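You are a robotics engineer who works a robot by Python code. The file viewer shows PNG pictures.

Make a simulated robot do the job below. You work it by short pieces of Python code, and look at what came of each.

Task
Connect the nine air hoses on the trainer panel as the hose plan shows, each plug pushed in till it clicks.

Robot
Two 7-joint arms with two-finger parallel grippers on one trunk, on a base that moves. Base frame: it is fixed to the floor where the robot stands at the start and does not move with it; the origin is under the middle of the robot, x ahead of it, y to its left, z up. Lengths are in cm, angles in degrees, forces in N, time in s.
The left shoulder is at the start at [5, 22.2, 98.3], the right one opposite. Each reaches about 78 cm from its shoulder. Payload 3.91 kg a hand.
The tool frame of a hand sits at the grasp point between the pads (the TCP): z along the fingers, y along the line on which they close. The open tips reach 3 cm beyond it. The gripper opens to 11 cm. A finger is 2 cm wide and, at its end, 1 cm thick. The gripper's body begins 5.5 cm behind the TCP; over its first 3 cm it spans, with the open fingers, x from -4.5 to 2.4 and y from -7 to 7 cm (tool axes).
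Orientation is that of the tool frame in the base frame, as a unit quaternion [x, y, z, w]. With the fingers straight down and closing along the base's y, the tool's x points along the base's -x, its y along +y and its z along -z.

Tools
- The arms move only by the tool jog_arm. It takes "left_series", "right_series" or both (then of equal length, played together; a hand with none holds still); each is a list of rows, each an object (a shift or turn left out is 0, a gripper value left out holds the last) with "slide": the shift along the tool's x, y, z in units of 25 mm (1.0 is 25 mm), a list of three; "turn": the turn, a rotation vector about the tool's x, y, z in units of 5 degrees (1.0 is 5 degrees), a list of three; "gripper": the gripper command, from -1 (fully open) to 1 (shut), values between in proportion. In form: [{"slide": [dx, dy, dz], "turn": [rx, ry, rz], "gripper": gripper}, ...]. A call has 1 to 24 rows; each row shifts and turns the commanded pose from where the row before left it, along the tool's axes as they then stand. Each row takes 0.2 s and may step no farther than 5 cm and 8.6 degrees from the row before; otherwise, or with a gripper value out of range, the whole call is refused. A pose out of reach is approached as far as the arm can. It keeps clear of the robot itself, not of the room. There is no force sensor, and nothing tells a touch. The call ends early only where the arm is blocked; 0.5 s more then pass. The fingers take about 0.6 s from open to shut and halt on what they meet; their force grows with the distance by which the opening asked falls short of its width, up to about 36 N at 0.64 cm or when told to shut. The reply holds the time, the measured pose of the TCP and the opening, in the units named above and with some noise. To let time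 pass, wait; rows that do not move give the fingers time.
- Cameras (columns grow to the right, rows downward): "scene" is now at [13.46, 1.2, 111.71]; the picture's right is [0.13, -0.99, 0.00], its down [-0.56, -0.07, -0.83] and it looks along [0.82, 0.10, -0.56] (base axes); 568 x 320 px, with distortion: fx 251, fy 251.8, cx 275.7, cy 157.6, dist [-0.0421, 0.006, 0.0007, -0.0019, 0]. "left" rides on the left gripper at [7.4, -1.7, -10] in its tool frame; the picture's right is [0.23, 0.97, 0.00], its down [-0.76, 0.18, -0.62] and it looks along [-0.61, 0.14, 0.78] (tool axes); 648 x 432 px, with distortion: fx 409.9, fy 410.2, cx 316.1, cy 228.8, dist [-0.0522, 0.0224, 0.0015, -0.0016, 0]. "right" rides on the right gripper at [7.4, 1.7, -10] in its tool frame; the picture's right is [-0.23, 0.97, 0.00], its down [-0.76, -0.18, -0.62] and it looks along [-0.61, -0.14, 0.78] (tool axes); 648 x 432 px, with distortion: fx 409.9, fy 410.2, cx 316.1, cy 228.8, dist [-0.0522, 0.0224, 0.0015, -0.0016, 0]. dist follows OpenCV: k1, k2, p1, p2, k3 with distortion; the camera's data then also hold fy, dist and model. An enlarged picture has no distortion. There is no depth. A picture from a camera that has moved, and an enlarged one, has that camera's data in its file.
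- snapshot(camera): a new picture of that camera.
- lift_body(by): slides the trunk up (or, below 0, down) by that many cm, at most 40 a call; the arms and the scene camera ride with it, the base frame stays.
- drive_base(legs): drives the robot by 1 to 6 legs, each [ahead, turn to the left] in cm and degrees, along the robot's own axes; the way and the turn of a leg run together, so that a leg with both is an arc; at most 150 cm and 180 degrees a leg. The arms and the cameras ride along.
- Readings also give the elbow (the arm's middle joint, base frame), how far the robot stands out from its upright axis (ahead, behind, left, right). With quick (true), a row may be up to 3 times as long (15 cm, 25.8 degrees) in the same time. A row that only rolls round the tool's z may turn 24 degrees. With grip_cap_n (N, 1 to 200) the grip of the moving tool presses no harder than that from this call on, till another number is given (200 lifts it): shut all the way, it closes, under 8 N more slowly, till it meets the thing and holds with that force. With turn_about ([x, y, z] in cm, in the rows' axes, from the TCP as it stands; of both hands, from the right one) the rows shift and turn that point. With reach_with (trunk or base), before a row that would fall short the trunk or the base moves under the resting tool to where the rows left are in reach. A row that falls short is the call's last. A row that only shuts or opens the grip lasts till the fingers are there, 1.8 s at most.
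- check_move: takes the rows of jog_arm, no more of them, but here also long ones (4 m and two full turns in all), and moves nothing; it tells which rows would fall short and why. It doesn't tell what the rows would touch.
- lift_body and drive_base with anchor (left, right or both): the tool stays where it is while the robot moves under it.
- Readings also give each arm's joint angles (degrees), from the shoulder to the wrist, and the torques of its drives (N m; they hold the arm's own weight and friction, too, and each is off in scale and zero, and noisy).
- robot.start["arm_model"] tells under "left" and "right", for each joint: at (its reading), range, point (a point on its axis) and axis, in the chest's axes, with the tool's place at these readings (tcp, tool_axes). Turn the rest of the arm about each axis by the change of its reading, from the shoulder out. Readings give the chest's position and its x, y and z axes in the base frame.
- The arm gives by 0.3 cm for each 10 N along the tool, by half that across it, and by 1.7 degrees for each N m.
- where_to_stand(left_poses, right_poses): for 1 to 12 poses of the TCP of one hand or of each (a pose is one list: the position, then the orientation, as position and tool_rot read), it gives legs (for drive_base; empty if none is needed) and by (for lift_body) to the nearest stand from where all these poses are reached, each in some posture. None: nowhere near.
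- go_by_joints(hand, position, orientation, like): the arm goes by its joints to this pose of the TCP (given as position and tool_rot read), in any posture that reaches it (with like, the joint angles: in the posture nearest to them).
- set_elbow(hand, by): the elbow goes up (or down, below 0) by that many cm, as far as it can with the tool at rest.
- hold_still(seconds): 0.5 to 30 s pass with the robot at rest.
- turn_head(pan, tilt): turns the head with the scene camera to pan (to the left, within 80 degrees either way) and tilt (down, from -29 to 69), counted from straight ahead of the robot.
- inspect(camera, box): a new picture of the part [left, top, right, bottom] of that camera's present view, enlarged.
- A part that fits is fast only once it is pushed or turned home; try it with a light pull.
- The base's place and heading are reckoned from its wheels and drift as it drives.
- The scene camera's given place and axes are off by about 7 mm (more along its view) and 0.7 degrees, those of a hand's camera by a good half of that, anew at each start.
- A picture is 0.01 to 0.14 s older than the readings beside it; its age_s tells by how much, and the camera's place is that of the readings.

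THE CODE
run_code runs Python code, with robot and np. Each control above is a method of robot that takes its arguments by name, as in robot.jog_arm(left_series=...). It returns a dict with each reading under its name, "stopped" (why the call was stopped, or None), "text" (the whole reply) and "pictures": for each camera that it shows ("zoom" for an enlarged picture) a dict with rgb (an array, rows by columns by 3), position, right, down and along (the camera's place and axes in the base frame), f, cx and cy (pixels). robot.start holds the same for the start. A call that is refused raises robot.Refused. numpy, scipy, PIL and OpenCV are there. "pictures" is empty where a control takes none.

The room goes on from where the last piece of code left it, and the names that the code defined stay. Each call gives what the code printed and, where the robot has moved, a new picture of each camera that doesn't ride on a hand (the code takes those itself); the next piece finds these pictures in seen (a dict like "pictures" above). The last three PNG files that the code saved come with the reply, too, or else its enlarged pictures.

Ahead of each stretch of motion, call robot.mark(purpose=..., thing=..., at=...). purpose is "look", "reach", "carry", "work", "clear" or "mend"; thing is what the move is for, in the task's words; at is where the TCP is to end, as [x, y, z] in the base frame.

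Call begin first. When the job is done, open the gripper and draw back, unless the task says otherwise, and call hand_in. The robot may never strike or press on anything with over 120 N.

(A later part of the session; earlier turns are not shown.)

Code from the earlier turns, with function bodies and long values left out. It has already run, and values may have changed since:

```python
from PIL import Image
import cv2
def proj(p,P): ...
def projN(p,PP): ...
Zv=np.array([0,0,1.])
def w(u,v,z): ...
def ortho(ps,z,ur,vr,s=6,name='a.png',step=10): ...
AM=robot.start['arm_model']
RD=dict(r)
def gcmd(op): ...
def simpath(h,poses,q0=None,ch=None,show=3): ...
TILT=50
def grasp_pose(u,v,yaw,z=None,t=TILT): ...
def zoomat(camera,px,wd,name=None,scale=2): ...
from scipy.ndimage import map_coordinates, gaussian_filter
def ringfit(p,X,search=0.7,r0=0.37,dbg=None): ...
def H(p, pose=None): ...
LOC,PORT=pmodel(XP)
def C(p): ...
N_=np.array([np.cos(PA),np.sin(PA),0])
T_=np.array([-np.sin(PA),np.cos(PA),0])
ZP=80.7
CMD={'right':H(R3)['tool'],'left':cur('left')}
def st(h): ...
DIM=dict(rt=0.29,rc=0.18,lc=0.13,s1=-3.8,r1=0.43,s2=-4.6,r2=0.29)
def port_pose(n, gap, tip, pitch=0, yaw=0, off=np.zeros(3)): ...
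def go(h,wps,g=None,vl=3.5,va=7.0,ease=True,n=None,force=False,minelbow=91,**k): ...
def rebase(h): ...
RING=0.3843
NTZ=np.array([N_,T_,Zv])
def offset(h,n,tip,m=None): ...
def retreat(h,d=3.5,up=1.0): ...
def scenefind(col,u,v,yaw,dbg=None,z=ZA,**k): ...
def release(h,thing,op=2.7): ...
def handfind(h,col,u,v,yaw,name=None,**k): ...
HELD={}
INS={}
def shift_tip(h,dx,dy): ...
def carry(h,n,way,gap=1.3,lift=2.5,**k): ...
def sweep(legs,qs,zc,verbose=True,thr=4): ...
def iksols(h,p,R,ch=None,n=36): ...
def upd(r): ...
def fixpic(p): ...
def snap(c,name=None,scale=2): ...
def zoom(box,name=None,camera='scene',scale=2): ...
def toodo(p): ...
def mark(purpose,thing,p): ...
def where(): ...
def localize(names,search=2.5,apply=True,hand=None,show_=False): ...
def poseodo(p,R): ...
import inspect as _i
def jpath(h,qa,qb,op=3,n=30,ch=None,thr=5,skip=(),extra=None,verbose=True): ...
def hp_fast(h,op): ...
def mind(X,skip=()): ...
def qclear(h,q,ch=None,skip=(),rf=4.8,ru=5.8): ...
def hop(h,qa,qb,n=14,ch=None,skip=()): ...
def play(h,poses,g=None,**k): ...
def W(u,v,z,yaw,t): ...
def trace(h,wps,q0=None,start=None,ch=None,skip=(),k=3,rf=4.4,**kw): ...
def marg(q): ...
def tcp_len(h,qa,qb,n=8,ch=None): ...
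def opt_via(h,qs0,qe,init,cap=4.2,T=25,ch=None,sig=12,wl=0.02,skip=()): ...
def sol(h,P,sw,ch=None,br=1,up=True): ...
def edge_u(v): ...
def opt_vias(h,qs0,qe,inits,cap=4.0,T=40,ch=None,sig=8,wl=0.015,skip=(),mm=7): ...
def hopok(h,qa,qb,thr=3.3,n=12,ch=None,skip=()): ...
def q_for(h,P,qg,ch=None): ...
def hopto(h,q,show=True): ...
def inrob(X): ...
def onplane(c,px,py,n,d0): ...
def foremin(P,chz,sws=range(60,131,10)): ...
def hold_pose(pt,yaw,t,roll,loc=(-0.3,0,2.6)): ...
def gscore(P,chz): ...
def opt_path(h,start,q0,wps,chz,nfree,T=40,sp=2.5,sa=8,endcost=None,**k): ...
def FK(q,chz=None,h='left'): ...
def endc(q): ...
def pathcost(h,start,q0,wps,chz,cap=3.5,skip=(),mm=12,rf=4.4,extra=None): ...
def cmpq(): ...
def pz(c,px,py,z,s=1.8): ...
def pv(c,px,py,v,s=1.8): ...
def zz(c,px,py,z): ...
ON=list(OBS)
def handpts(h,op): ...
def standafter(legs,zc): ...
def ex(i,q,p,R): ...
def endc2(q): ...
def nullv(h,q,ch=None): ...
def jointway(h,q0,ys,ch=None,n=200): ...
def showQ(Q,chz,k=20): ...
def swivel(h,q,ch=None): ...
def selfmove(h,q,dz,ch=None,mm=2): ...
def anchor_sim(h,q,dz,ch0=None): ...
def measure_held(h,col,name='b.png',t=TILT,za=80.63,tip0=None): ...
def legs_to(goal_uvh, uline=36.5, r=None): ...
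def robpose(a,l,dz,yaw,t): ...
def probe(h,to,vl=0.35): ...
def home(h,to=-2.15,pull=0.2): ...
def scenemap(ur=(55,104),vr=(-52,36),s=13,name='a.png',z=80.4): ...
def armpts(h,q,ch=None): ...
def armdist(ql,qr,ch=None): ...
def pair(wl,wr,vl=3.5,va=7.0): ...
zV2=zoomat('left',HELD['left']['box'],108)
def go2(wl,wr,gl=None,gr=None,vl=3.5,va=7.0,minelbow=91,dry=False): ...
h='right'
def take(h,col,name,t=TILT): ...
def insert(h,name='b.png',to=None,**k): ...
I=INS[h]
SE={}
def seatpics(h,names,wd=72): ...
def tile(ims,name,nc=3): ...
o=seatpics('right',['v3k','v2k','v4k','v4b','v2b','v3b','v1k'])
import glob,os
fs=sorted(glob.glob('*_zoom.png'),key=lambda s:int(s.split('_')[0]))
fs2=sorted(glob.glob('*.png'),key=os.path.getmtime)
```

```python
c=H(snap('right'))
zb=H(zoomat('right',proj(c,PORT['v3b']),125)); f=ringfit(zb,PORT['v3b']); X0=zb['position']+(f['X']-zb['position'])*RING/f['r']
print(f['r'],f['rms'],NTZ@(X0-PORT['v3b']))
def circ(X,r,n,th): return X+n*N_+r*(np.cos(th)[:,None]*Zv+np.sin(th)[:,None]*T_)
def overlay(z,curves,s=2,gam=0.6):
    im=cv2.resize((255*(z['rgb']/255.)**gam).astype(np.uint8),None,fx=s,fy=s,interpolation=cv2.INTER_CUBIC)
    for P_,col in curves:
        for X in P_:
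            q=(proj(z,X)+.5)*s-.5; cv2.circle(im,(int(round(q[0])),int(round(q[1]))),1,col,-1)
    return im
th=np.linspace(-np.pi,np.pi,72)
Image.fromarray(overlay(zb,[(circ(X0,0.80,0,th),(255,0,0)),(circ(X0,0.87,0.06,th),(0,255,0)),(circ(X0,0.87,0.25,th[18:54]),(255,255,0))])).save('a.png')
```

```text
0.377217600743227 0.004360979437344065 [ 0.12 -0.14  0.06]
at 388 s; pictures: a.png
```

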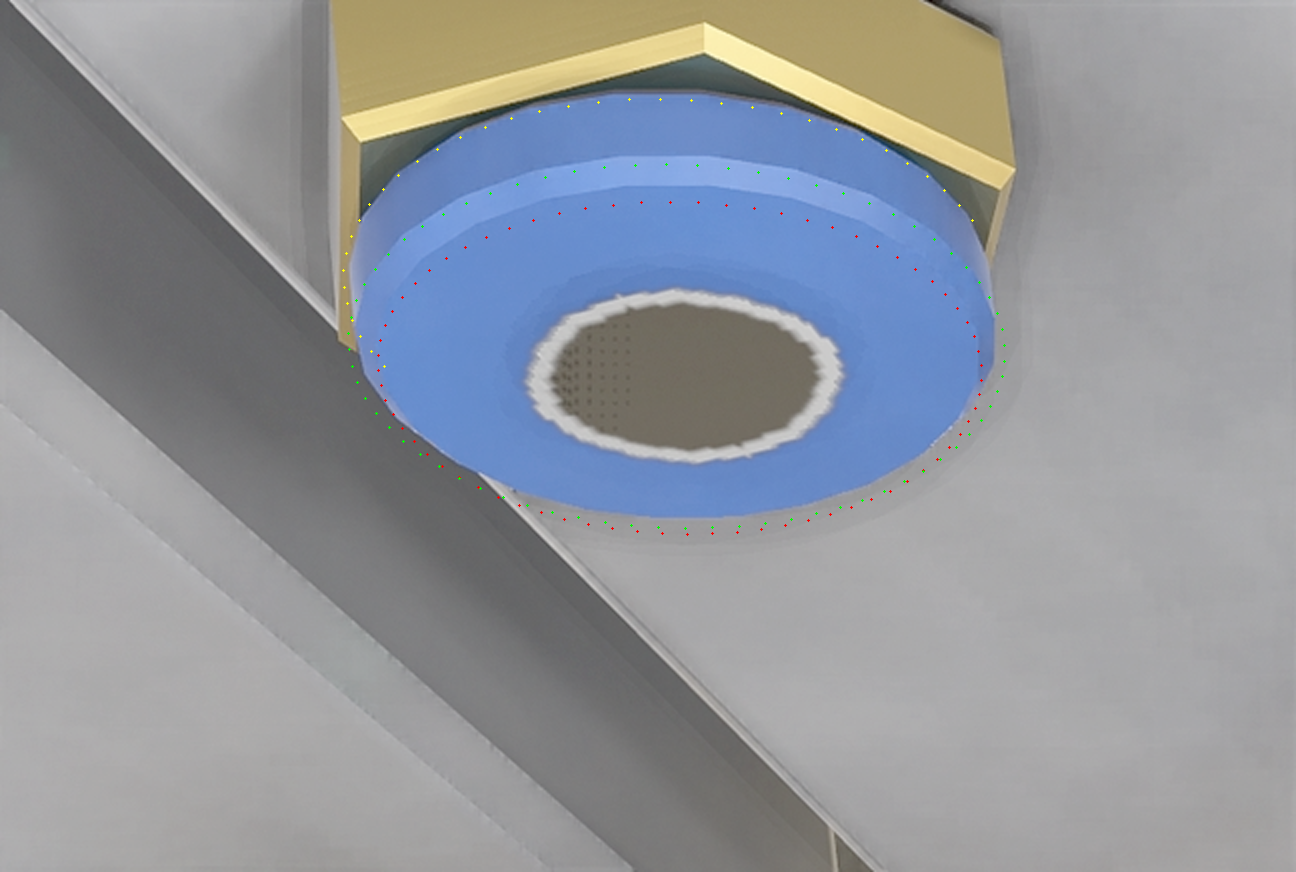

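```python
from scipy.optimize import minimize
from scipy.ndimage import gaussian_filter
def gradimg(z,sig):
    L=np.log(z['rgb'].astype(float)+12); gx=np.stack([gaussian_filter(L[...,k],sig,order=(0,1)) for k in range(3)],-1); gy=np.stack([gaussian_filter(L[...,k],sig,order=(1,0)) for k in range(3)],-1); return gx,gy
def curve_score(z,G,P_,cap=0.06):
    a,b=projN(z,P_); t=np.stack([np.gradient(a),np.gradient(b)],1); t/=np.linalg.norm(t,axis=1,keepdims=True)
    gx=np.stack([map_coordinates(G[0][...,k],[b,a],order=1,mode='constant') for k in range(3)],1); gy=np.stack([map_coordinates(G[1][...,k],[b,a],order=1,mode='constant') for k in range(3)],1)
    g=np.linalg.norm(-gx*t[:,1:2]+gy*t[:,0:1],axis=1); return np.mean(np.tanh(g/cap))
def viewang(z,X):
    v=z['position']-X; return np.arctan2(v@T_,v@Zv)
def ringcurves(z,X):
    t0=viewang(z,X); a=np.linspace(-1.3,1.3,40)+t0; b=np.linspace(-1.0,1.0,40)+t0
    v=z['position']-X; vp=v-(v@N_)*N_; ts=np.arccos(0.85/np.linalg.norm(vp))
    sil=[X+np.linspace(0.06,0.22,8)[:,None]*N_+0.85*(np.cos(t0+s*ts)*Zv+np.sin(t0+s*ts)*T_) for s in(1,-1)]
    return [circ(X,0.80,0,b),circ(X,0.85,0.05,a),circ(X,0.85,0.25,a)]+sil
def hexcurves(z,X,d,phi,Rh=0.75,lat=0):
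    t0=viewang(z,X); cs=[phi+k*np.pi/3 for k in range(-9,9)]; out=[]; lon=[]
    Xl=X+lat*(-np.sin(t0)*Zv+np.cos(t0)*T_)
    for a in cs:
        if abs(a+np.pi/6-t0)<1.15:
            A,B=circ(Xl,Rh,-d,np.array([a,a+np.pi/3])); out.append(A+np.linspace(0.12,0.88,20)[:,None]*(B-A))
        if abs(a-t0)<2.0:
            A=circ(Xl,Rh,-d,np.array([a]))[0]; lon.append((a-t0,A-np.linspace(0.15,1.0,15)[:,None]*N_))
    return out,lon
def fitring(z,n,rng=0.45):
    X=PORT[n].copy(); e1,e2,e3=z['right'],z['down'],(X-z['position'])/np.linalg.norm(X-z['position'])
    G=gradimg(z,2.5); best=[]
    for a in np.arange(-rng,rng+.01,0.03):
        for b in np.arange(-rng,rng+.01,0.025):
            cv=ringcurves(z,X+a*e1+b*e2); best.append((sum(wt*curve_score(z,G,q,0.04) for wt,q in zip((1,1,1.5,.3,.3),cv)),a,b))
    best.sort(reverse=True); G=gradimg(z,1.2); res=[]
    for s0,a,b in best[:6]:
        f=lambda p:-sum(wt*curve_score(z,G,q,0.05) for wt,q in zip((1,1,1,.3,.3),ringcurves(z,X+p[0]*e1+p[1]*e2+p[2]*10*e3)))+(p[2]/0.06)**2*0.02
        r=minimize(f,[a,b,0],method='Nelder-Mead',options=dict(initial_simplex=np.array([a,b,0])+np.vstack([np.zeros(3),0.015*np.eye(3)]),xatol=1e-3,fatol=1e-3)); res.append((r.fun,r.x))
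    p=min(res,key=lambda a:a[0])[1]; return X+p[0]*e1+p[1]*e2+p[2]*10*e3,G
def fitseat(z,n):
    X,G=fitring(z,n); best=[]
    for phi in np.radians(np.arange(0,60,1.5)):
        for d in np.arange(0.02,0.3,0.006):
            o,l=hexcurves(z,X,d,phi); best.append((np.mean([curve_score(z,G,q,0.15) for q in o]),d,phi))
    sc,d,phi=max(best); o,l=hexcurves(z,X,d,phi)
    im=overlay(z,[(q[::2],(255,0,0)) for q in ringcurves(z,X)]+[(q[::2],(0,255,0)) for q in o]+[(q[::2],(255,255,0)) for _,q in l],s=1)
    return d,np.degrees(phi),sc,im
SE={}
ims=[]
for n,wd in (('v3k',95),('v2k',95),('v4k',95),('v4b',135)):
    z=seatpics('right',[n],wd)[0][1]; d,phi,sc,im=fitseat(z,n); print(n,'gap %.3f roll %.0f sc %.2f'%(d,phi,sc)); ims.append(im[:436])
z=H(zV2); d,phi,sc,im=fitseat(z,'v2b'); print('v2b gap %.3f roll %.0f sc %.2f'%(d,phi,sc)); ims.append(im[:436])
tile(ims,'a.png',2)
```

```text
v3k gap 0.110 roll 32 sc 0.96
v2k gap 0.104 roll 32 sc 0.87
v4k gap 0.038 roll 27 sc 0.68
v4b gap 0.098 roll 27 sc 0.99
v2b gap 0.026 roll 30 sc 0.83
at 388 s; pictures: a.png
```

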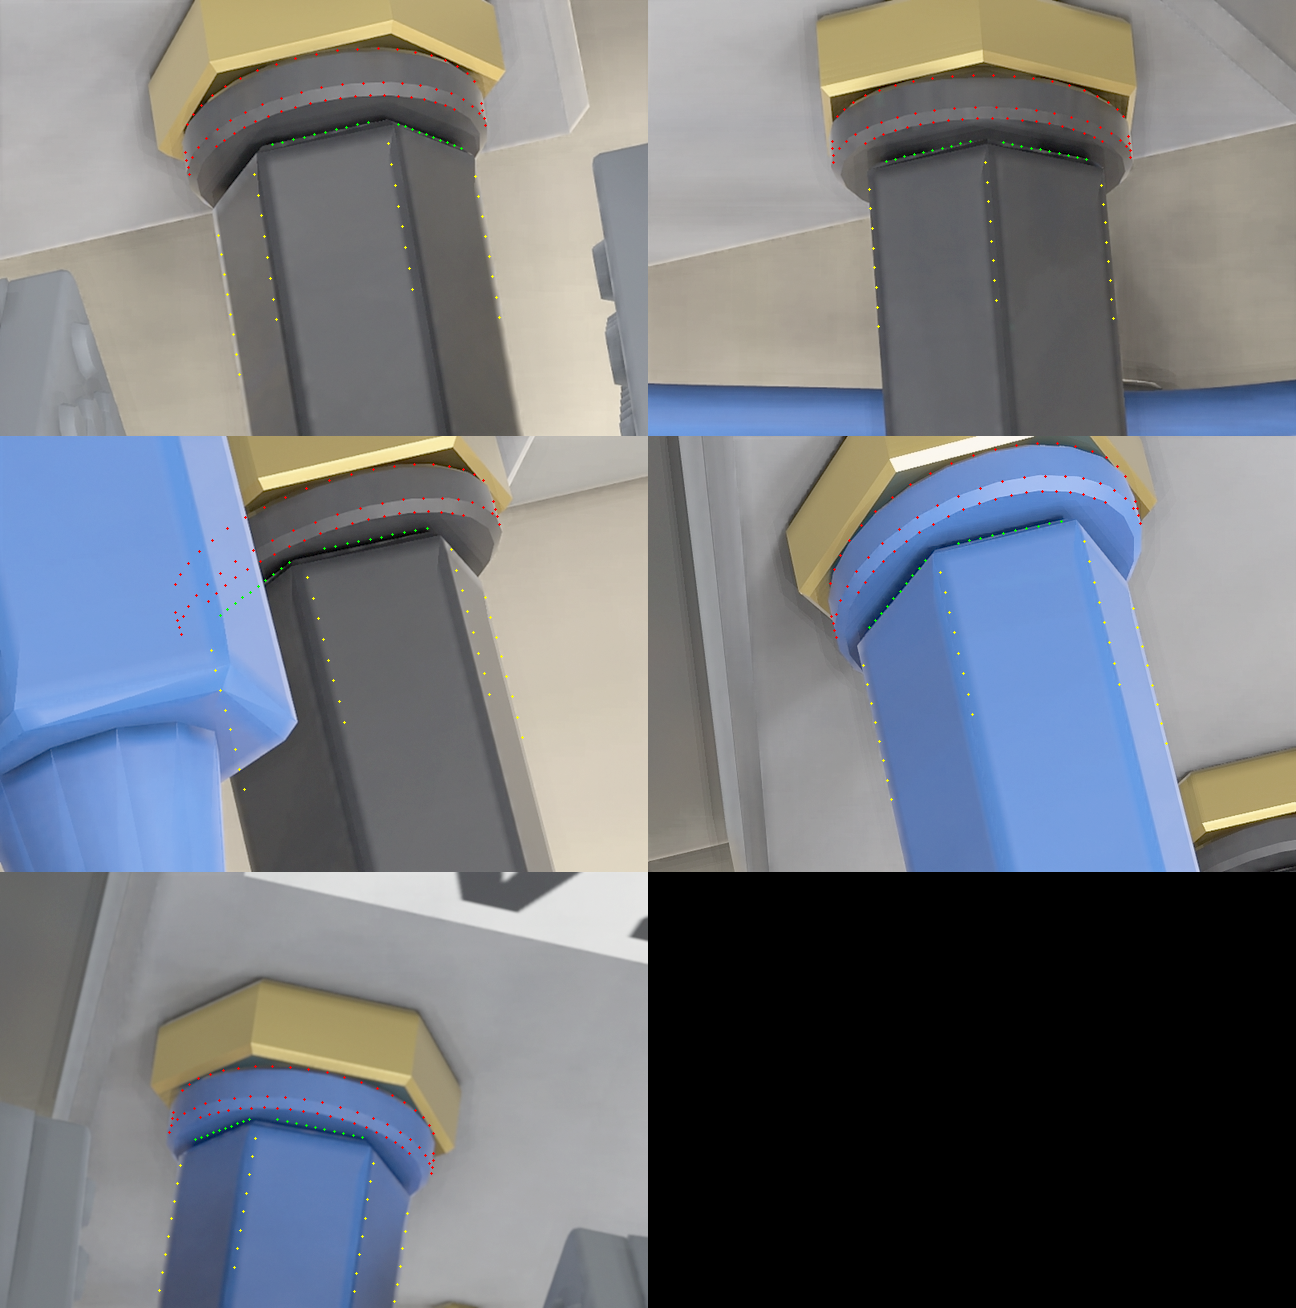

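```python
print(scenefind('b',77.5,8.3,-108))
scenemap((70,125),(0,50),16,'a.png')
for k in ('OB','OBS','OC','OH','BOX'):
    if k in globals(): print(k,type(globals()[k]))
print(ON)
```

```text
(array([  77.52,    8.32, -109.  ]), 0.8191611766815186)
OBS <class 'dict'>
['panel', 'plan', 'press', 'pusher', 'lift', 'stopper', 'valves', 'table', 'bench', 'wall', 'bin', 'blocks', 'block', 'armpart', 'baseplate', 'post', 'cup', 'ring', 'footL', 'tool', 'pins', 'wallL', 'airunit', 'rod1', 'rod2', 'rodbase', 'postL']
at 388 s; pictures: a.png
```

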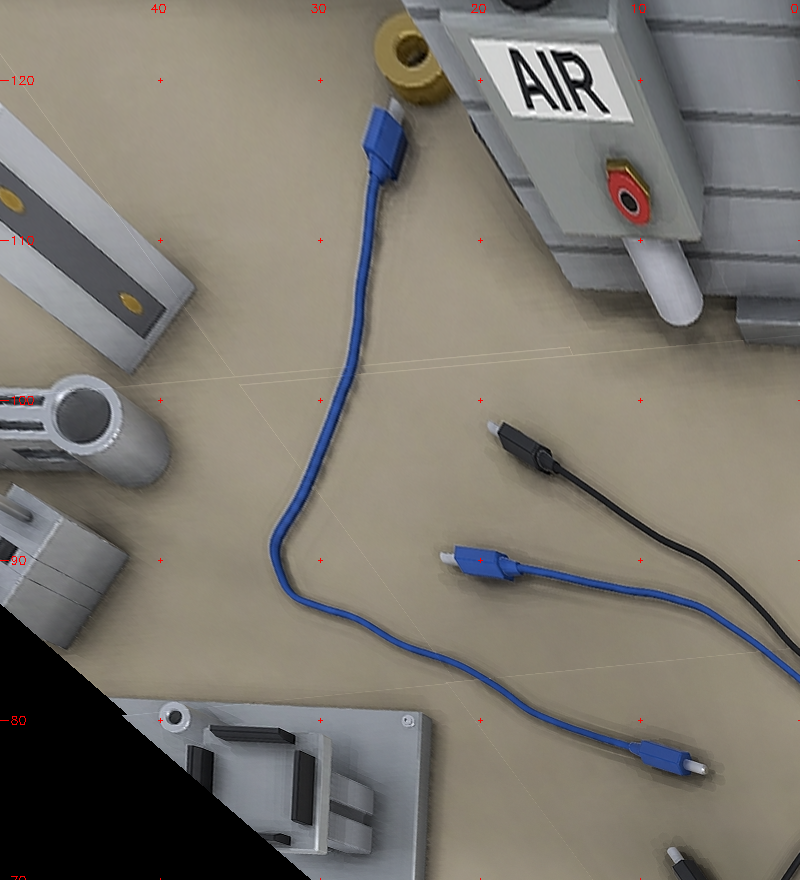

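```python
gb=grasp_pose(77.52,8.32,-108,ZP)
wl=[W(78.3,13,91,-103,50),(gb[0]+3*Zv,gb[1]),gb]
qL,_=trace('left',wl,k=3)
wr=[retreat('right'),W(86,-33,96,10,50),W(80,-46,101,35,50)]
qR,_=trace('right',wr,k=3)
pair(wl,wr)
pp=port_pose('v3b',1.3,np.array([1.1,0,4.9]))
wc=[(gb[0]+2.5*Zv,gb[1]),W(74,11,98,-103,50),W(70,10,113,-95,50),W(76,0,109,-62,50),W(84,-15,100,-22,50),W(88,-23.5,94,-4,50),(pp[0]-2.5*N_+0.2*Zv,pp[1]),pp]
q2,_=trace('left',wc,q0=qL,start=gb)
```

```text
2 [79. 16. 95.] [ 69.  87. -64.  99. -40.  90. -83.] e 0.0 m 25 E [ 52.  35. 104.] 9.4 ('hand', 'baseplate')
5 [78. 10. 86.] [ 62.  80. -70. 103. -46.  81. -91.] e 0.0 m 33 E [ 55.  34. 102.] 3.7 ('hand', 'baseplate')
7 [78. 10. 83.] [ 59.  78. -72. 101. -48.  78. -95.] e 0.0 m 36 E [ 56.  34. 101.] 0.1 ('hand', 'table')
worst (np.float64(0.1), ('hand', 'table'), 7) maxerr 0.00 n 8
2 [ 90. -29.  93.] [  85.   41.  -83.  127. -140.   87.   81.] e 0.0 m 16 E [ 71. -58. 103.] 6.1 ('hand', 'valves')
5 [ 84. -36.  98.] [  89.   70.  -75.  142. -121.   70.   59.] e 0.0 m 2 E [ 59. -67. 105.] 10.7 ('upper', 'blocks')
8 [ 80. -45. 101.] [ 92.  96. -71. 136. -82.  55.   9.] e 0.0 m 8 E [ 46. -69. 105.] 15.0 ('upper', 'bench')
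9 [ 80. -46. 101.] [ 92.  99. -71. 134. -76.  55.   1.] e 0.0 m 10 E [ 45. -69. 105.] 15.2 ('upper', 'bench')
worst (np.float64(1.4), ('hand', 'valves'), 0) maxerr 0.02 n 10
arm dist [39 37 38 39 40 43 45 48 51 53]
2 [77. 10. 91.] [ 66.  84. -66. 108. -43.  84. -84.] e 0.0 m 31 E [ 53.  34. 103.] 7.3 ('hand', 'baseplate')
5 [ 73.  11. 102.] [ 75.  92. -57. 114. -34.  91. -69.] e 0.0 m 23 E [ 50.  35. 105.] 16.8 ('hand', 'baseplate')
8 [ 70.  10. 113.] [ 88.  86. -45. 111. -28.  99. -45.] e 0.0 m 16 E [ 52.  35. 106.] 20.3 ('fore', 'baseplate')
11 [ 72.   6. 112.] [ 89.  87. -45. 122. -38.  82. -27.] e 0.0 m 22 E [ 52.  35. 106.] 20.6 ('fore', 'baseplate')
14 [ 77.  -2. 108.] [ 91.  75. -50. 134. -68.  69.  10.] e 0.0 m 10 E [ 58.  33. 106.] 17.6 ('fore', 'baseplate')
17 [ 81.  -9. 104.] [  94.   51.  -65.  138. -107.   77.   55.] e 0.0 m 5 E [ 69.  27. 107.] 15.7 ('hand', 'stopper')
20 [ 85. -18.  98.] [  93.   23.  -80.  127. -131.   93.   83.] e 0.0 m 17 E [ 77.  15. 107.] 11.5 ('hand', 'stopper')
23 [ 90. -24.  93.] [  90.    5.  -89.  104. -140.   96.   93.] e 0.0 m 19 E [ 78.   5. 104.] 6.4 ('hand', 'valves')
25 [ 94. -25.  92.] [  89.    4.  -89.   95. -141.   90.   89.] e 0.0 m 23 E [ 78.   5. 104.] 2.7 ('hand', 'valves')
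worst (np.float64(2.0), ('hand', 'table'), 0) maxerr 0.01 n 26
at 388 s; pictures: none, as the robot has not moved
```

```python
wr=[retreat('right'),W(88,-35,96,10,50),W(83,-47,101,35,50)]
mark('reach','blue plug for V3',gb[0])
go2(wl,wr,gl=gcmd(2.9),gr=gcmd(2.9)); st('left'); st('right')
h='left'
def look_take(h,col,u,v,yaw,name,tol=0.45,t=TILT):
    (u2,v2,y2),sc=handfind(h,col,u,v,yaw,'a.png'); d=np.array([np.cos(np.radians(yaw)),np.sin(np.radians(yaw))])
    ax=(u2-u)*d[0]+(v2-v)*d[1]; la=-(u2-u)*d[1]+(v2-v)*d[0]; print('found ax %.2f lat %.2f dyaw %.0f sc %.2f'%(ax,la,y2-yaw,sc))
    if sc<0.5 or abs(la)>0.7 or not(-0.3<ax<tol) or abs(y2-yaw)>20: print('CHECK'); return False
    return take(h,col,name,t)
print(look_take(h,'b',77.52,8.32,-108,'blue plug for V3'))
```

```text
left cmd [78.12 10.16 82.74] dev [-0.41 -0.03 -0.06] [-0.36  0.02 -0.01] op 2.93 q [ 62.  78. -76. 101. -47.  78. -96.] tq [7.49, 5.72, 4.66, 0.8, 0.43, -0.07, 0.0] t 390.1
right cmd [ 83. -47. 101.] dev [-0.02 -0.03 -0.04] [-0.06  0.29 -0.08] op 2.93 q [ 88.  94. -69. 127. -77.  55.  -1.] tq [5.49, 0.38, 3.91, -1.94, 0.09, -1.09, 0.07] t 390.1
found ax 0.32 lat -0.00 dyaw 1 sc 0.80
opening 1.3
plug tip [ 1.47 -0.09  4.87] pitch 0.0 yaw -1.6 depth shift -0.10 med res 0.14 outl 1 / 27
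prior [1.41 0.   4.93] z 82.7 82.74
True
at 391 s; pictures: scene, a.png, b.png
```

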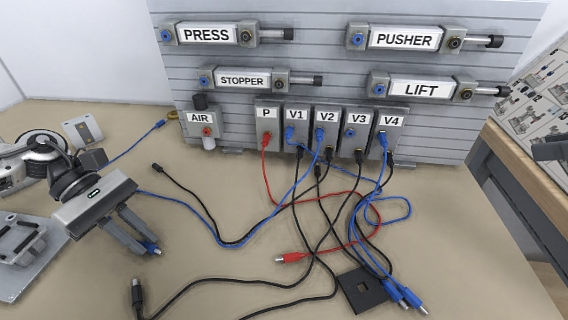

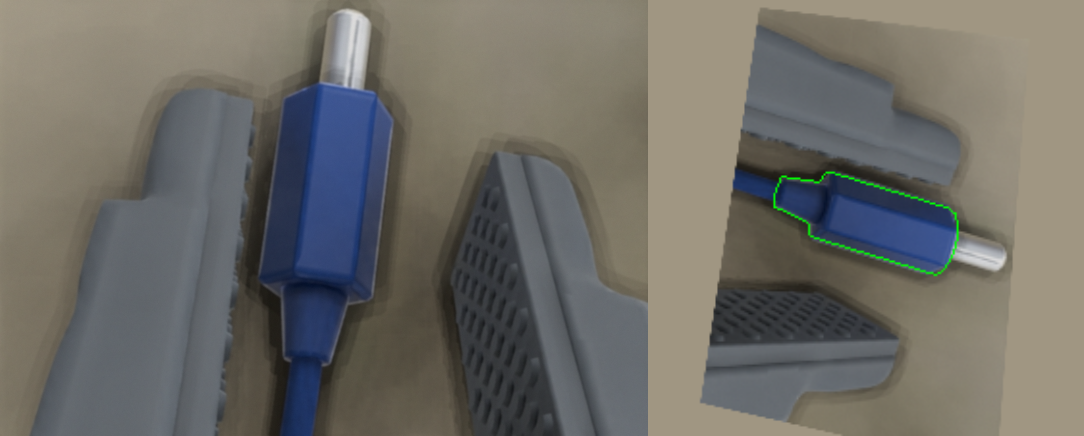

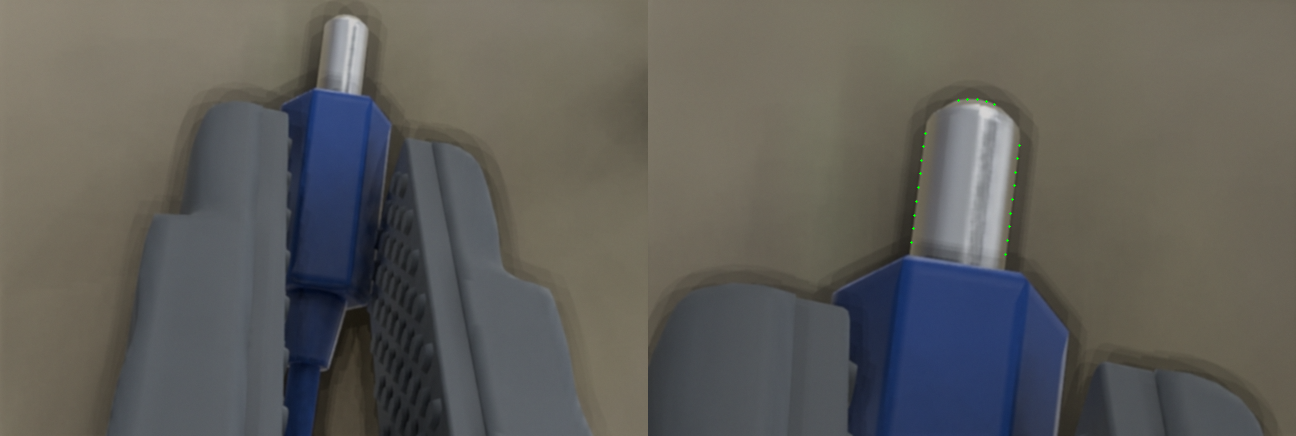

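```python
rebase('left'); pp=port_pose('v3b',1.3,HELD[h]['tip'])
mark('carry','blue plug to V3 blue port',pp[0])
go(h,[(CMD[h][0]+2.5*Zv,CMD[h][1]),W(74,11,98,-103,50),W(70,10,113,-95,50)]); st(h)
scenemap((70,125),(-5,45),14,'a.png')
```

```text
left cmd [ 70.  10. 113.] dev [-0.01 -0.21 -0.07] [0.23 0.07 0.29] op 1.29 q [ 88.  86. -43. 111. -28.  98. -42.] tq [4.14, 0.78, 3.02, -1.65, 0.41, -0.53, -0.15] t 394.0
at 394 s; pictures: scene, a.png
```

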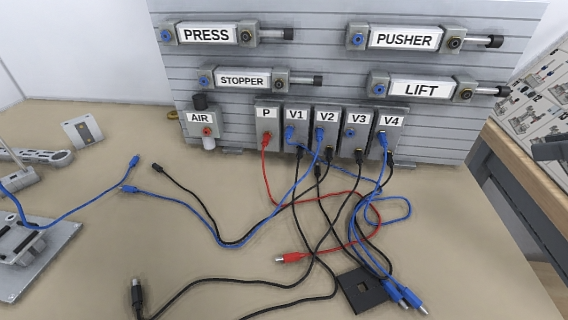

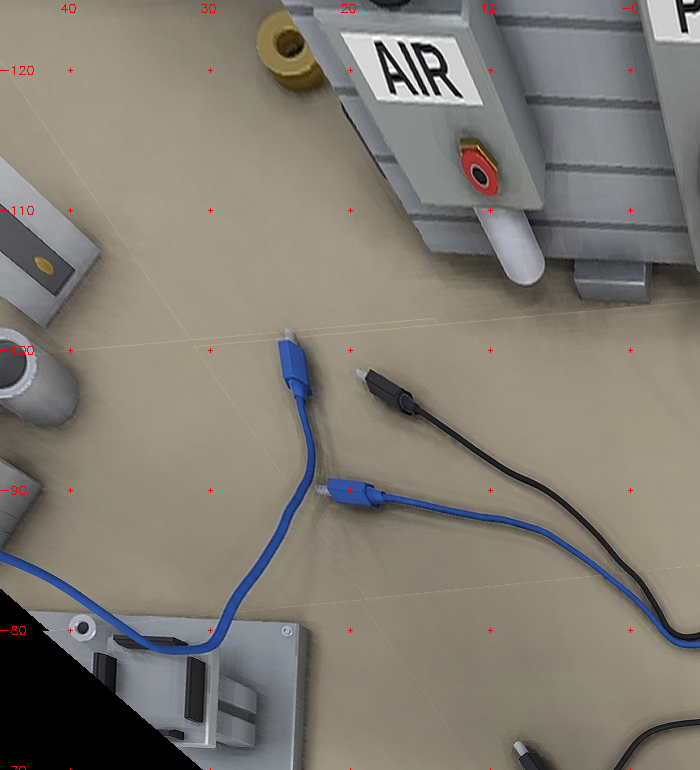

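```python
print(carry(h,'v3b',[W(76,0,107,-62,50),W(84,-15,99,-22,50),W(88,-23.5,94,-4,50),(pp[0]-2.5*N_+0.2*Zv,pp[1])],lift=0))
```

```text
left cmd [ 93.52 -24.75  92.14] dev [ 0.06  0.05 -0.  ] [0.17 0.26 0.03] op 1.29 q [  90.    4.  -90.   96. -140.   90.   90.] tq [12.75, 0.34, 5.37, -0.18, -0.89, -0.13, -0.07] t 397.8
slip px 2 4 score 0.99
v3b gap/lat/vert [ 1.36 -0.09  0.07] port diff [ 0.06 -0.07  0.08] rms 0.003 n 90
True
at 398 s; pictures: scene, c.png, a.png
```

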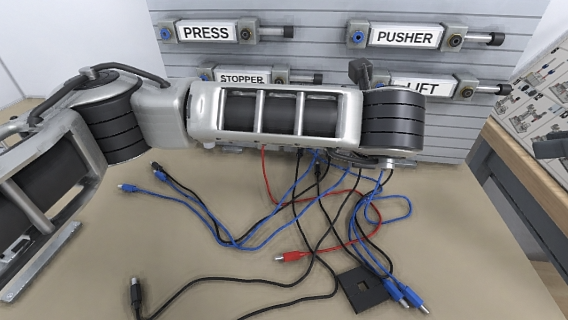

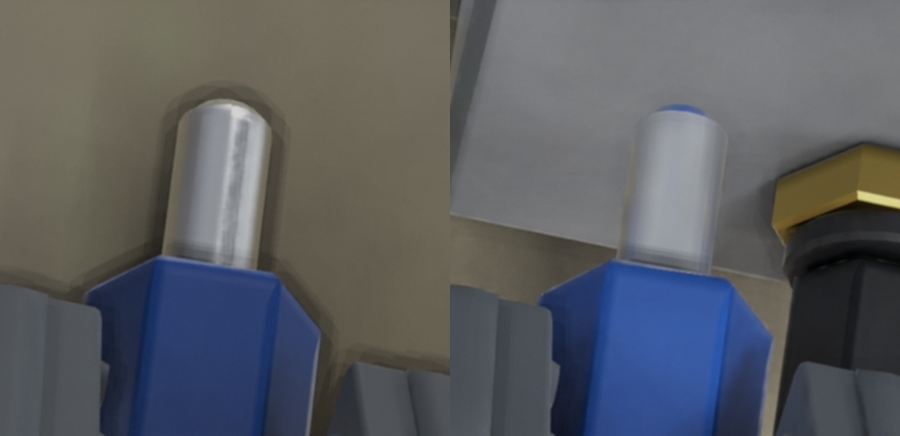

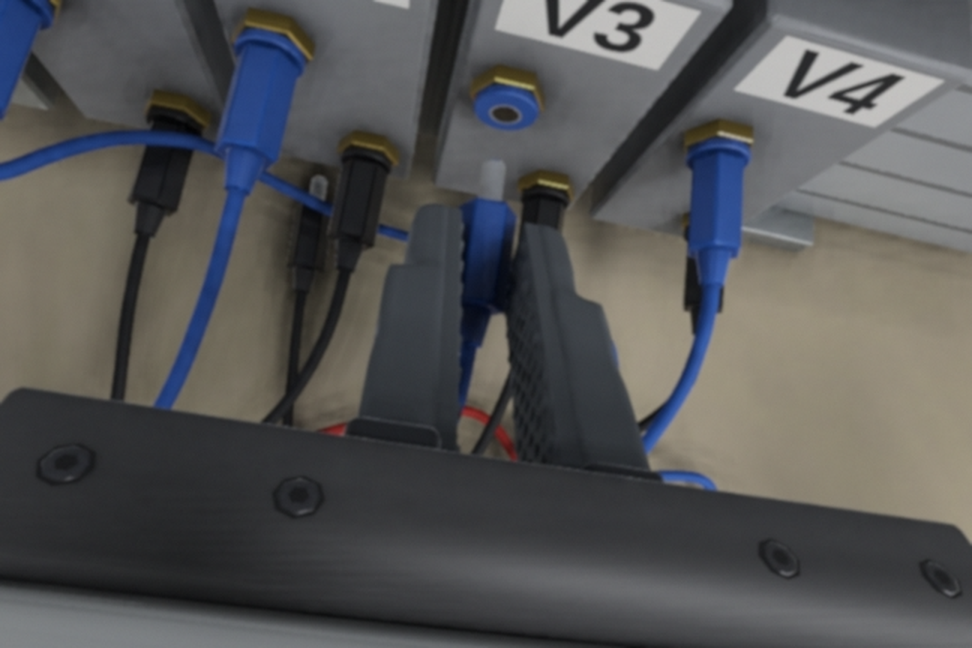

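```python
print(insert(h))
```

```text
enter: gap -0.35 lat -0.01 match 0.98 F [2.43 0.44 0.35]
home: gap -1.312 match 0.96 F [14.4  -2.86  0.41]
pull: gap -1.312 match 0.96 F [-1.07  0.31 -0.64]
SEATED
True
at 402 s; pictures: scene, b.png
```

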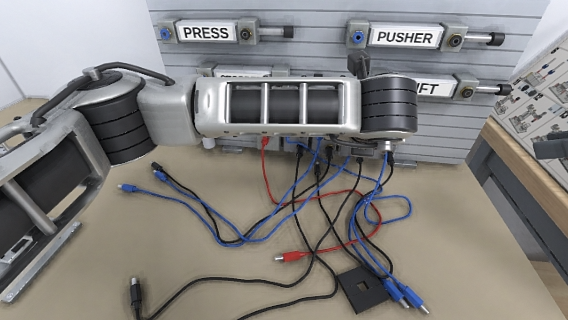

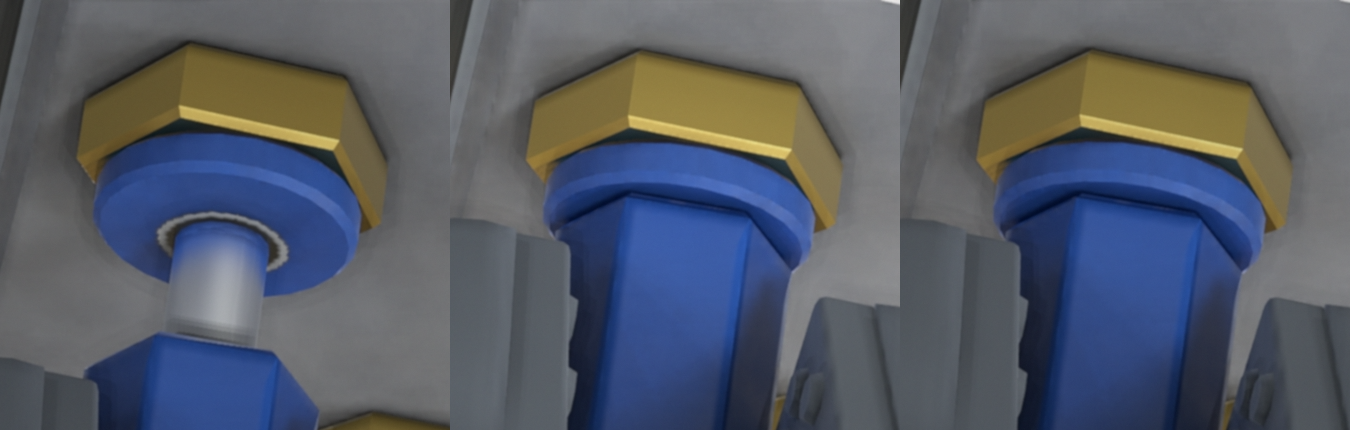

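```python
g,F,z=probe(h,-0.96,vl=0.5)
if g<-1.285:
    release('left','blue plug in V3')
    ims=[]
    for n,wd in (('v3b',108),('v2b',108),('v1k',80),('v4b',108)):
        o=seatpics('left',[n],wd)
        if o: d,phi,sc,im=fitseat(o[0][1],n); print(n,'gap %.3f roll %.0f sc %.2f'%(d,phi,sc)); ims.append(im[:436])
    tile(ims,'b.png',2)
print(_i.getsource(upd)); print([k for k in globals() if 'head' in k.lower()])
```

```text
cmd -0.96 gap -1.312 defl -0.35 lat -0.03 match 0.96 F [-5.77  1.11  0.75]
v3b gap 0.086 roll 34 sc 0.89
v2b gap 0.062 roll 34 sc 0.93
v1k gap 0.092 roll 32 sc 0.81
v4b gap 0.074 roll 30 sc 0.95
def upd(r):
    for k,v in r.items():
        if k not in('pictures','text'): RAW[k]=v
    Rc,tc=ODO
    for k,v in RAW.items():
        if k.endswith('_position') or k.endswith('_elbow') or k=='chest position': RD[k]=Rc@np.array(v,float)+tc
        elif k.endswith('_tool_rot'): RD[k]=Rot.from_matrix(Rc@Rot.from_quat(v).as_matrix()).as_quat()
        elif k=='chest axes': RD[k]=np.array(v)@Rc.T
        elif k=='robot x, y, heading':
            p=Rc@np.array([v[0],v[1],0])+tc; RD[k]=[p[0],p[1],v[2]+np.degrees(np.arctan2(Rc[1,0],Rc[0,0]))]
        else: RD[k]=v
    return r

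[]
at 403 s; pictures: scene, b.png
```

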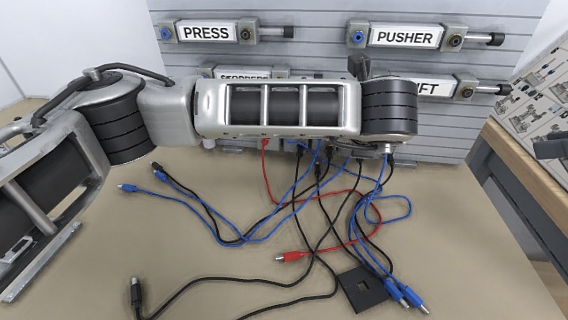

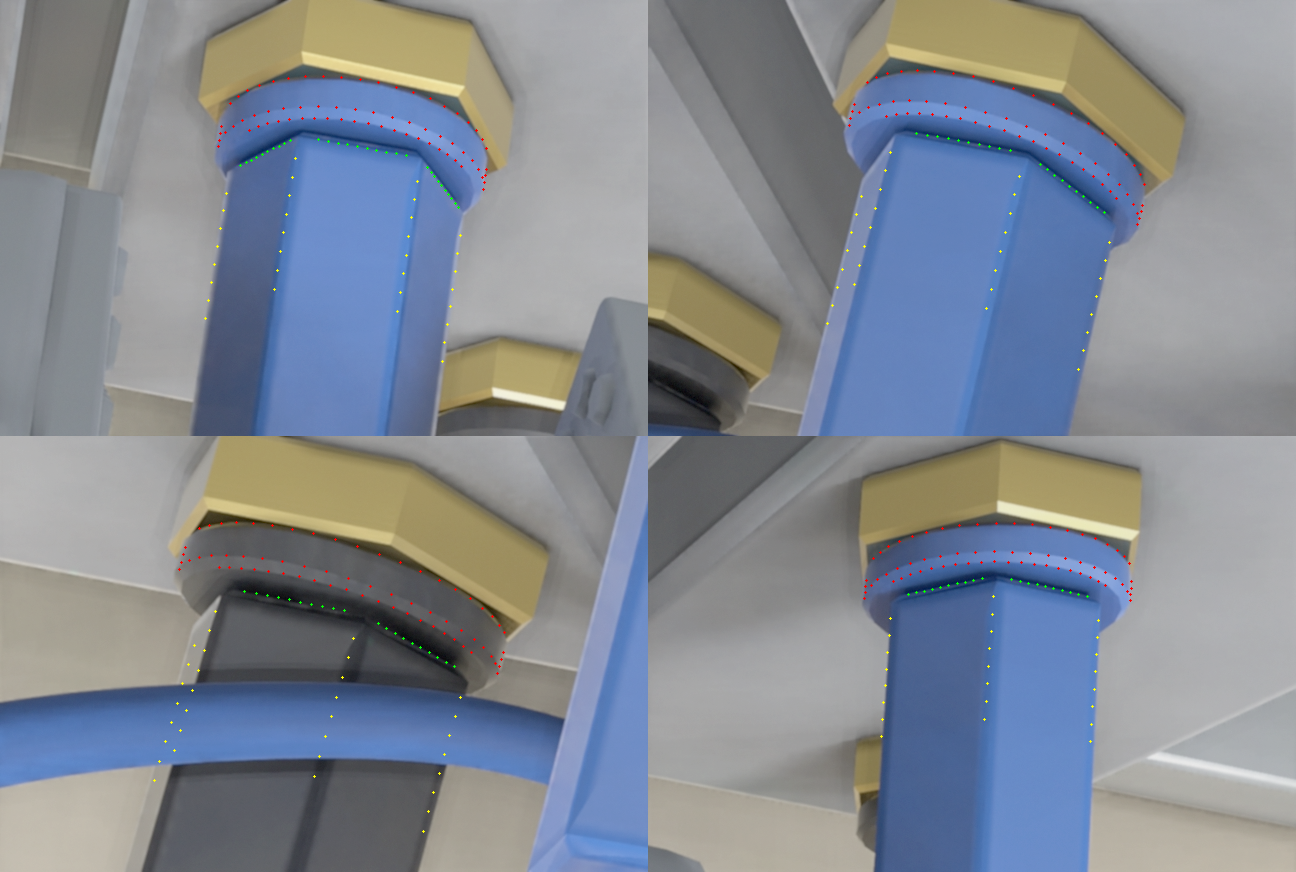

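```python
c=C(snap('scene'))
z1=zoomat('scene',(375,215),125,'a.png',2)
z2=zoomat('scene',(380,280),125,'b.png',2)
z3=zoomat('scene',(305,225),160,'c.png',2)
```

```text
at 403 s; pictures: a.png, b.png, c.png
```

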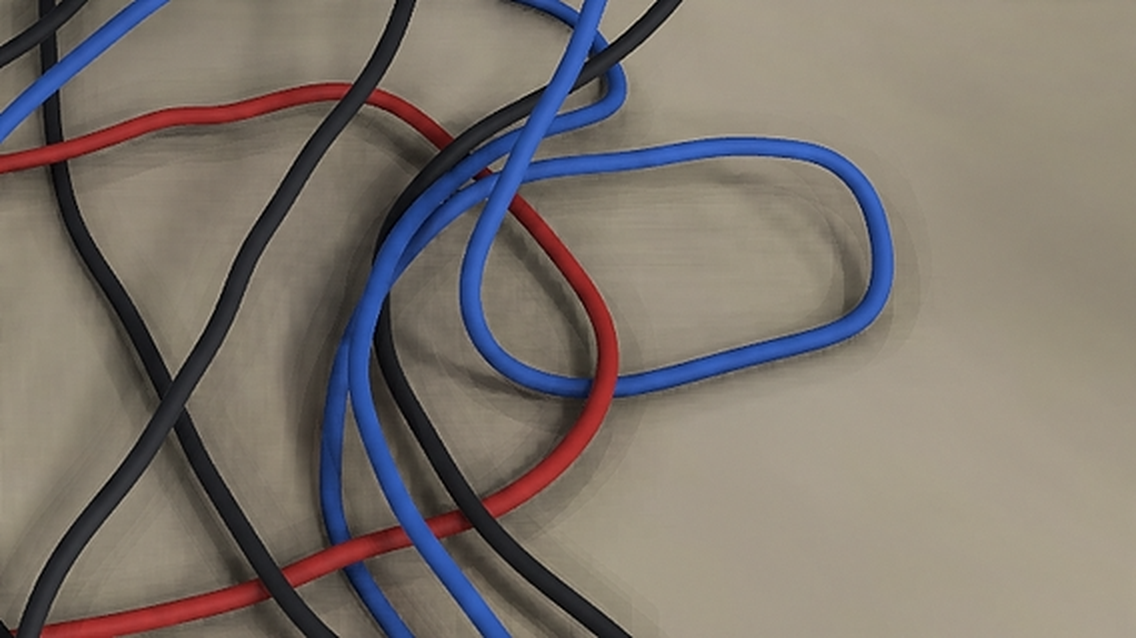

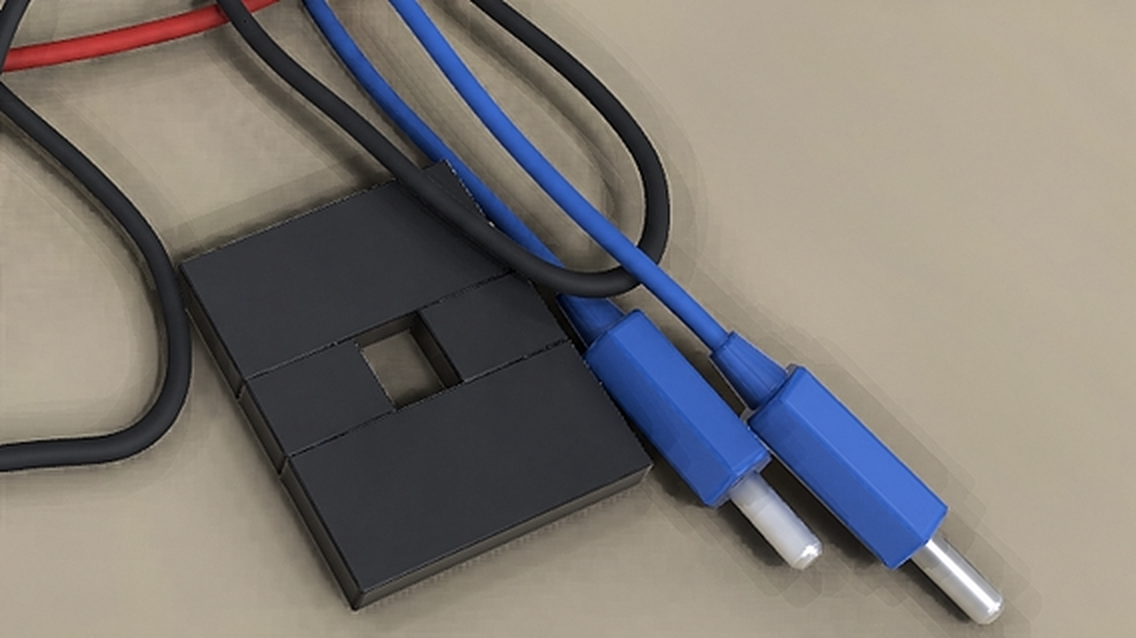

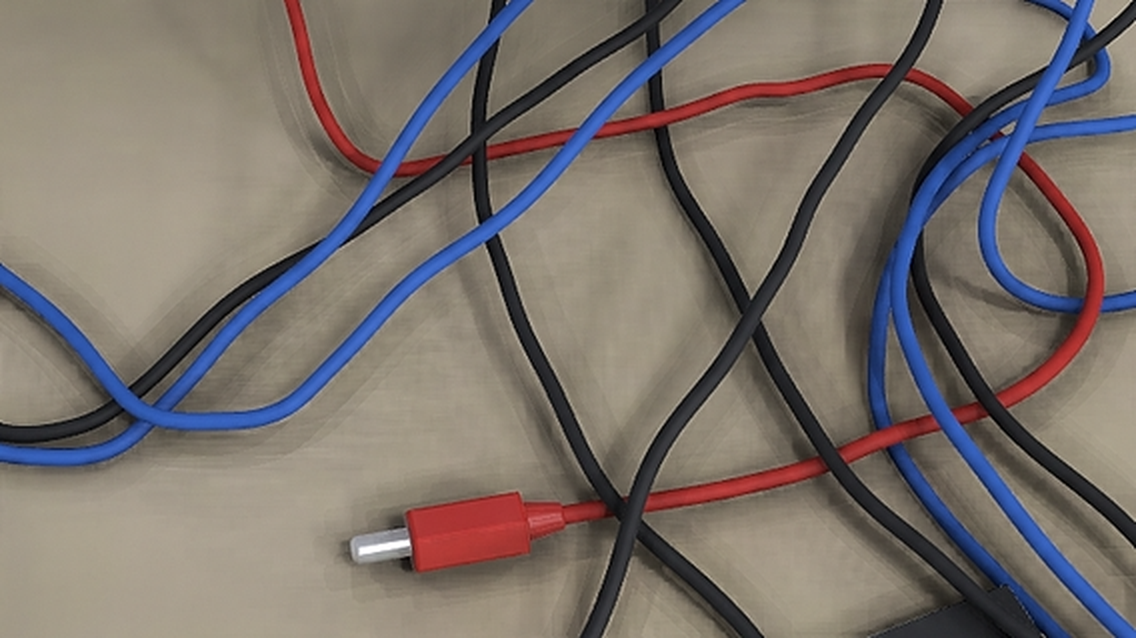

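```python
dbg=[]
rB=scenefind('b',73.6,-32.1,-141,dbg=dbg); rA=scenefind('b',74.3,-29.6,-147,dbg=dbg); print(rB,rA)
c=C(snap('scene')); zc=C(zoomat('scene',proj(c,w(74,-31,80.6)),94))
ortho([zc],80.62,(68,82),(-39,-21),50,'a.png',2)
print(AM['left']['range'])
```

```text
(array([  73.42,  -32.04, -142.  ]), 0.8384827375411987) (array([  74.04,  -29.58, -147.  ]), 0.820684552192688)
[[-66.0, 170.0], [-23.0, 147.0], [-147.0, 147.0], [2.0, 144.0], [-164.0, 164.0], [-115.0, 115.0], [-172.0, 172.0]]
at 403 s; pictures: a.png
```

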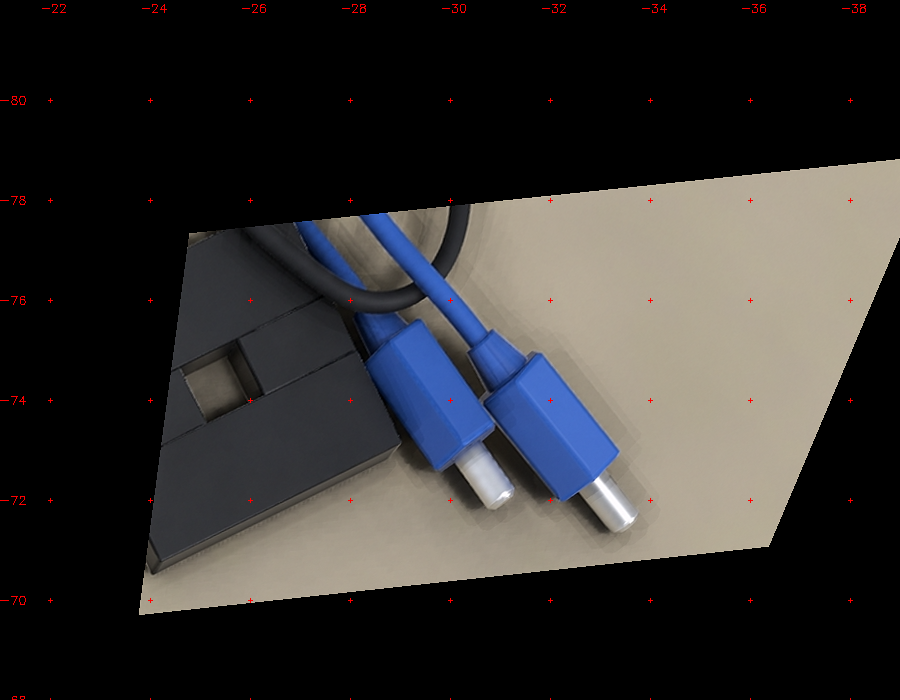

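```python
def dl(yaw): a=np.radians(yaw); return np.array([np.cos(a),np.sin(a)]),np.array([-np.sin(a),np.cos(a)])
cB=np.array([73.42,-32.04]); d_,l_=dl(-142)
p0=cB+2.4*d_+0.3*l_; n0=grasp_pose(*p0,-142,ZP)
piv=cB-3*d_; d2,l2=dl(-114); p1=piv+5.2*d2+1.0*l2; n1=grasp_pose(*p1,-114,ZP); print(p0,p1)
wl=[retreat('left'),W(85,-23,98,-30,50),W(78,-26,96,-85,50),W(73.5,-31,90,-132,50),(n0[0]+3*Zv,n0[1]),n0]
qL,ps=trace('left',wl,k=3)
o=simpath('left',ps,show=0); print([round(armdist(a[0],np.array(RD['right_joint angles']))) for a in o])
g1=grasp_pose(*(piv+3*d2+0.5*l2),-114,ZP)
pp=port_pose('lift_b',1.3,np.array([1.1,0,4.9]))
wc=[n1,g1,(g1[0]+2.5*Zv,g1[1]),W(77,-31,93,-90,50),W(83,-29,99,-40,50),(pp[0]-4*N_,pp[1]),pp]
q2,ps=trace('left',wc,q0=qL,start=n0)
o=simpath('left',ps,qL,show=0); print([round(armdist(a[0],np.array(RD['right_joint angles']))) for a in o])
```

```text
[ 71.71 -33.75] [ 74.58 -35.35]
2 [ 90. -24.  97.] [  94.    9.  -85.  106. -134.   90.   84.] e 0.0 m 24 E [ 78.   7. 106.] 6.1 ('hand', 'valves')
5 [ 85. -23.  98.] [  94.   20.  -81.  122. -129.   81.   72.] e 0.0 m 22 E [ 77.  13. 106.] 11.7 ('hand', 'valves')
8 [ 82. -23.  98.] [  91.   27.  -79.  126. -121.   66.   53.] e 0.0 m 18 E [ 76.  16. 105.] 14.7 ('hand', 'valves')
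11 [ 79. -25.  97.] [  89.   29.  -79.  123. -106.   53.   28.] e 0.0 m 21 E [ 76.  17. 104.] 14.0 ('hand', 'table')
14 [ 77. -27.  95.] [ 86.  27. -78. 116. -86.  50.  -4.] e 0.0 m 27 E [ 76.  16. 103.] 12.8 ('hand', 'table')
17 [ 75. -29.  93.] [ 80.  20. -77. 107. -72.  58. -32.] e 0.0 m 37 E [ 77.  13. 100.] 10.7 ('hand', 'table')
20 [ 73. -31.  90.] [ 75.   8. -78.  92. -64.  70. -56.] e 0.0 m 31 E [77.  7. 97.] 6.9 ('hand', 'table')
23 [ 73. -33.  83.] [ 69.   3. -82.  81. -65.  73. -71.] e 0.0 m 25 E [76.  4. 94.] 0.1 ('hand', 'table')
worst (np.float64(0.1), ('hand', 'table'), 23) maxerr 0.00 n 24
[14, 14, 15, 16, 17, 18, 18, 18, 18, 17, 17, 17, 16, 16, 16, 16, 15, 14, 13, 12, 11, 10, 10, 10]
2 [ 75. -33.  83.] [ 70.   8. -83.  88. -72.  59. -54.] e 0.0 m 30 E [76.  7. 94.] 0.1 ('hand', 'table')
5 [ 76. -31.  86.] [ 73.  15. -83. 100. -77.  52. -38.] e 0.0 m 38 E [77. 10. 96.] 3.0 ('hand', 'table')
8 [ 77. -31.  93.] [ 85.  19. -84. 112. -94.  46.   2.] e 0.0 m 32 E [ 77.  12. 102.] 9.9 ('hand', 'table')
11 [ 79. -30.  96.] [  92.   18.  -84.  117. -113.   52.   37.] e 0.0 m 26 E [ 77.  12. 105.] 13.2 ('hand', 'table')
14 [ 81. -29.  98.] [  96.   14.  -83.  117. -123.   67.   61.] e 0.0 m 26 E [ 78.  10. 107.] 14.6 ('hand', 'lift')
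17 [ 84. -29. 100.] [ 100.    8.  -83.  112. -126.   82.   77.] e 0.0 m 31 E [ 78.   7. 110.] 11.6 ('hand', 'lift')
20 [ 88. -28. 101.] [ 103.    0.  -84.   99. -126.   94.   88.] e 0.0 m 21 E [ 77.   3. 111.] 8.1 ('hand', 'lift')
23 [ 94. -28. 102.] [ 103.   -3.  -86.   85. -127.   91.   84.] e 0.0 m 20 E [ 77.   1. 111.] 2.5 ('hand', 'lift')
worst (np.float64(0.1), ('hand', 'table'), 0) maxerr 0.02 n 24
[10, 10, 10, 10, 12, 12, 13, 13, 13, 13, 12, 12, 12, 12, 12, 12, 12, 12, 11, 12, 11, 11, 10, 11]
at 403 s; pictures: none, as the robot has not moved
```

```python
h='left'; rebase(h); wl[0]=retreat(h)
mark('reach','blue plug for LIFT',n0[0])
go(h,wl[:-2]+[(n0[0]+2.2*Zv,n0[1])],g=gcmd(2.9)); st(h)
print(handfind(h,'b',73.42,-32.04,-142,'a.png')); print(handfind(h,'b',74.04,-29.58,-147))
snap(h,'b.png',1.5)
```

```text
left cmd [ 73.24 -32.56  84.94] dev [-0.01  0.13  0.04] [-0.1   0.15  0.13] op 2.92 q [ 70.   3. -80.  82. -65.  75. -69.] tq [12.43, -1.27, 5.02, 2.53, 0.52, -0.39, -0.06] t 407.8
(array([  73.32,  -32.06, -129.  ]), 0.7581837773323059)
(array([  73.82,  -31.16, -118.  ]), 0.5130479335784912)
at 408 s; pictures: scene, a.png, b.png
```

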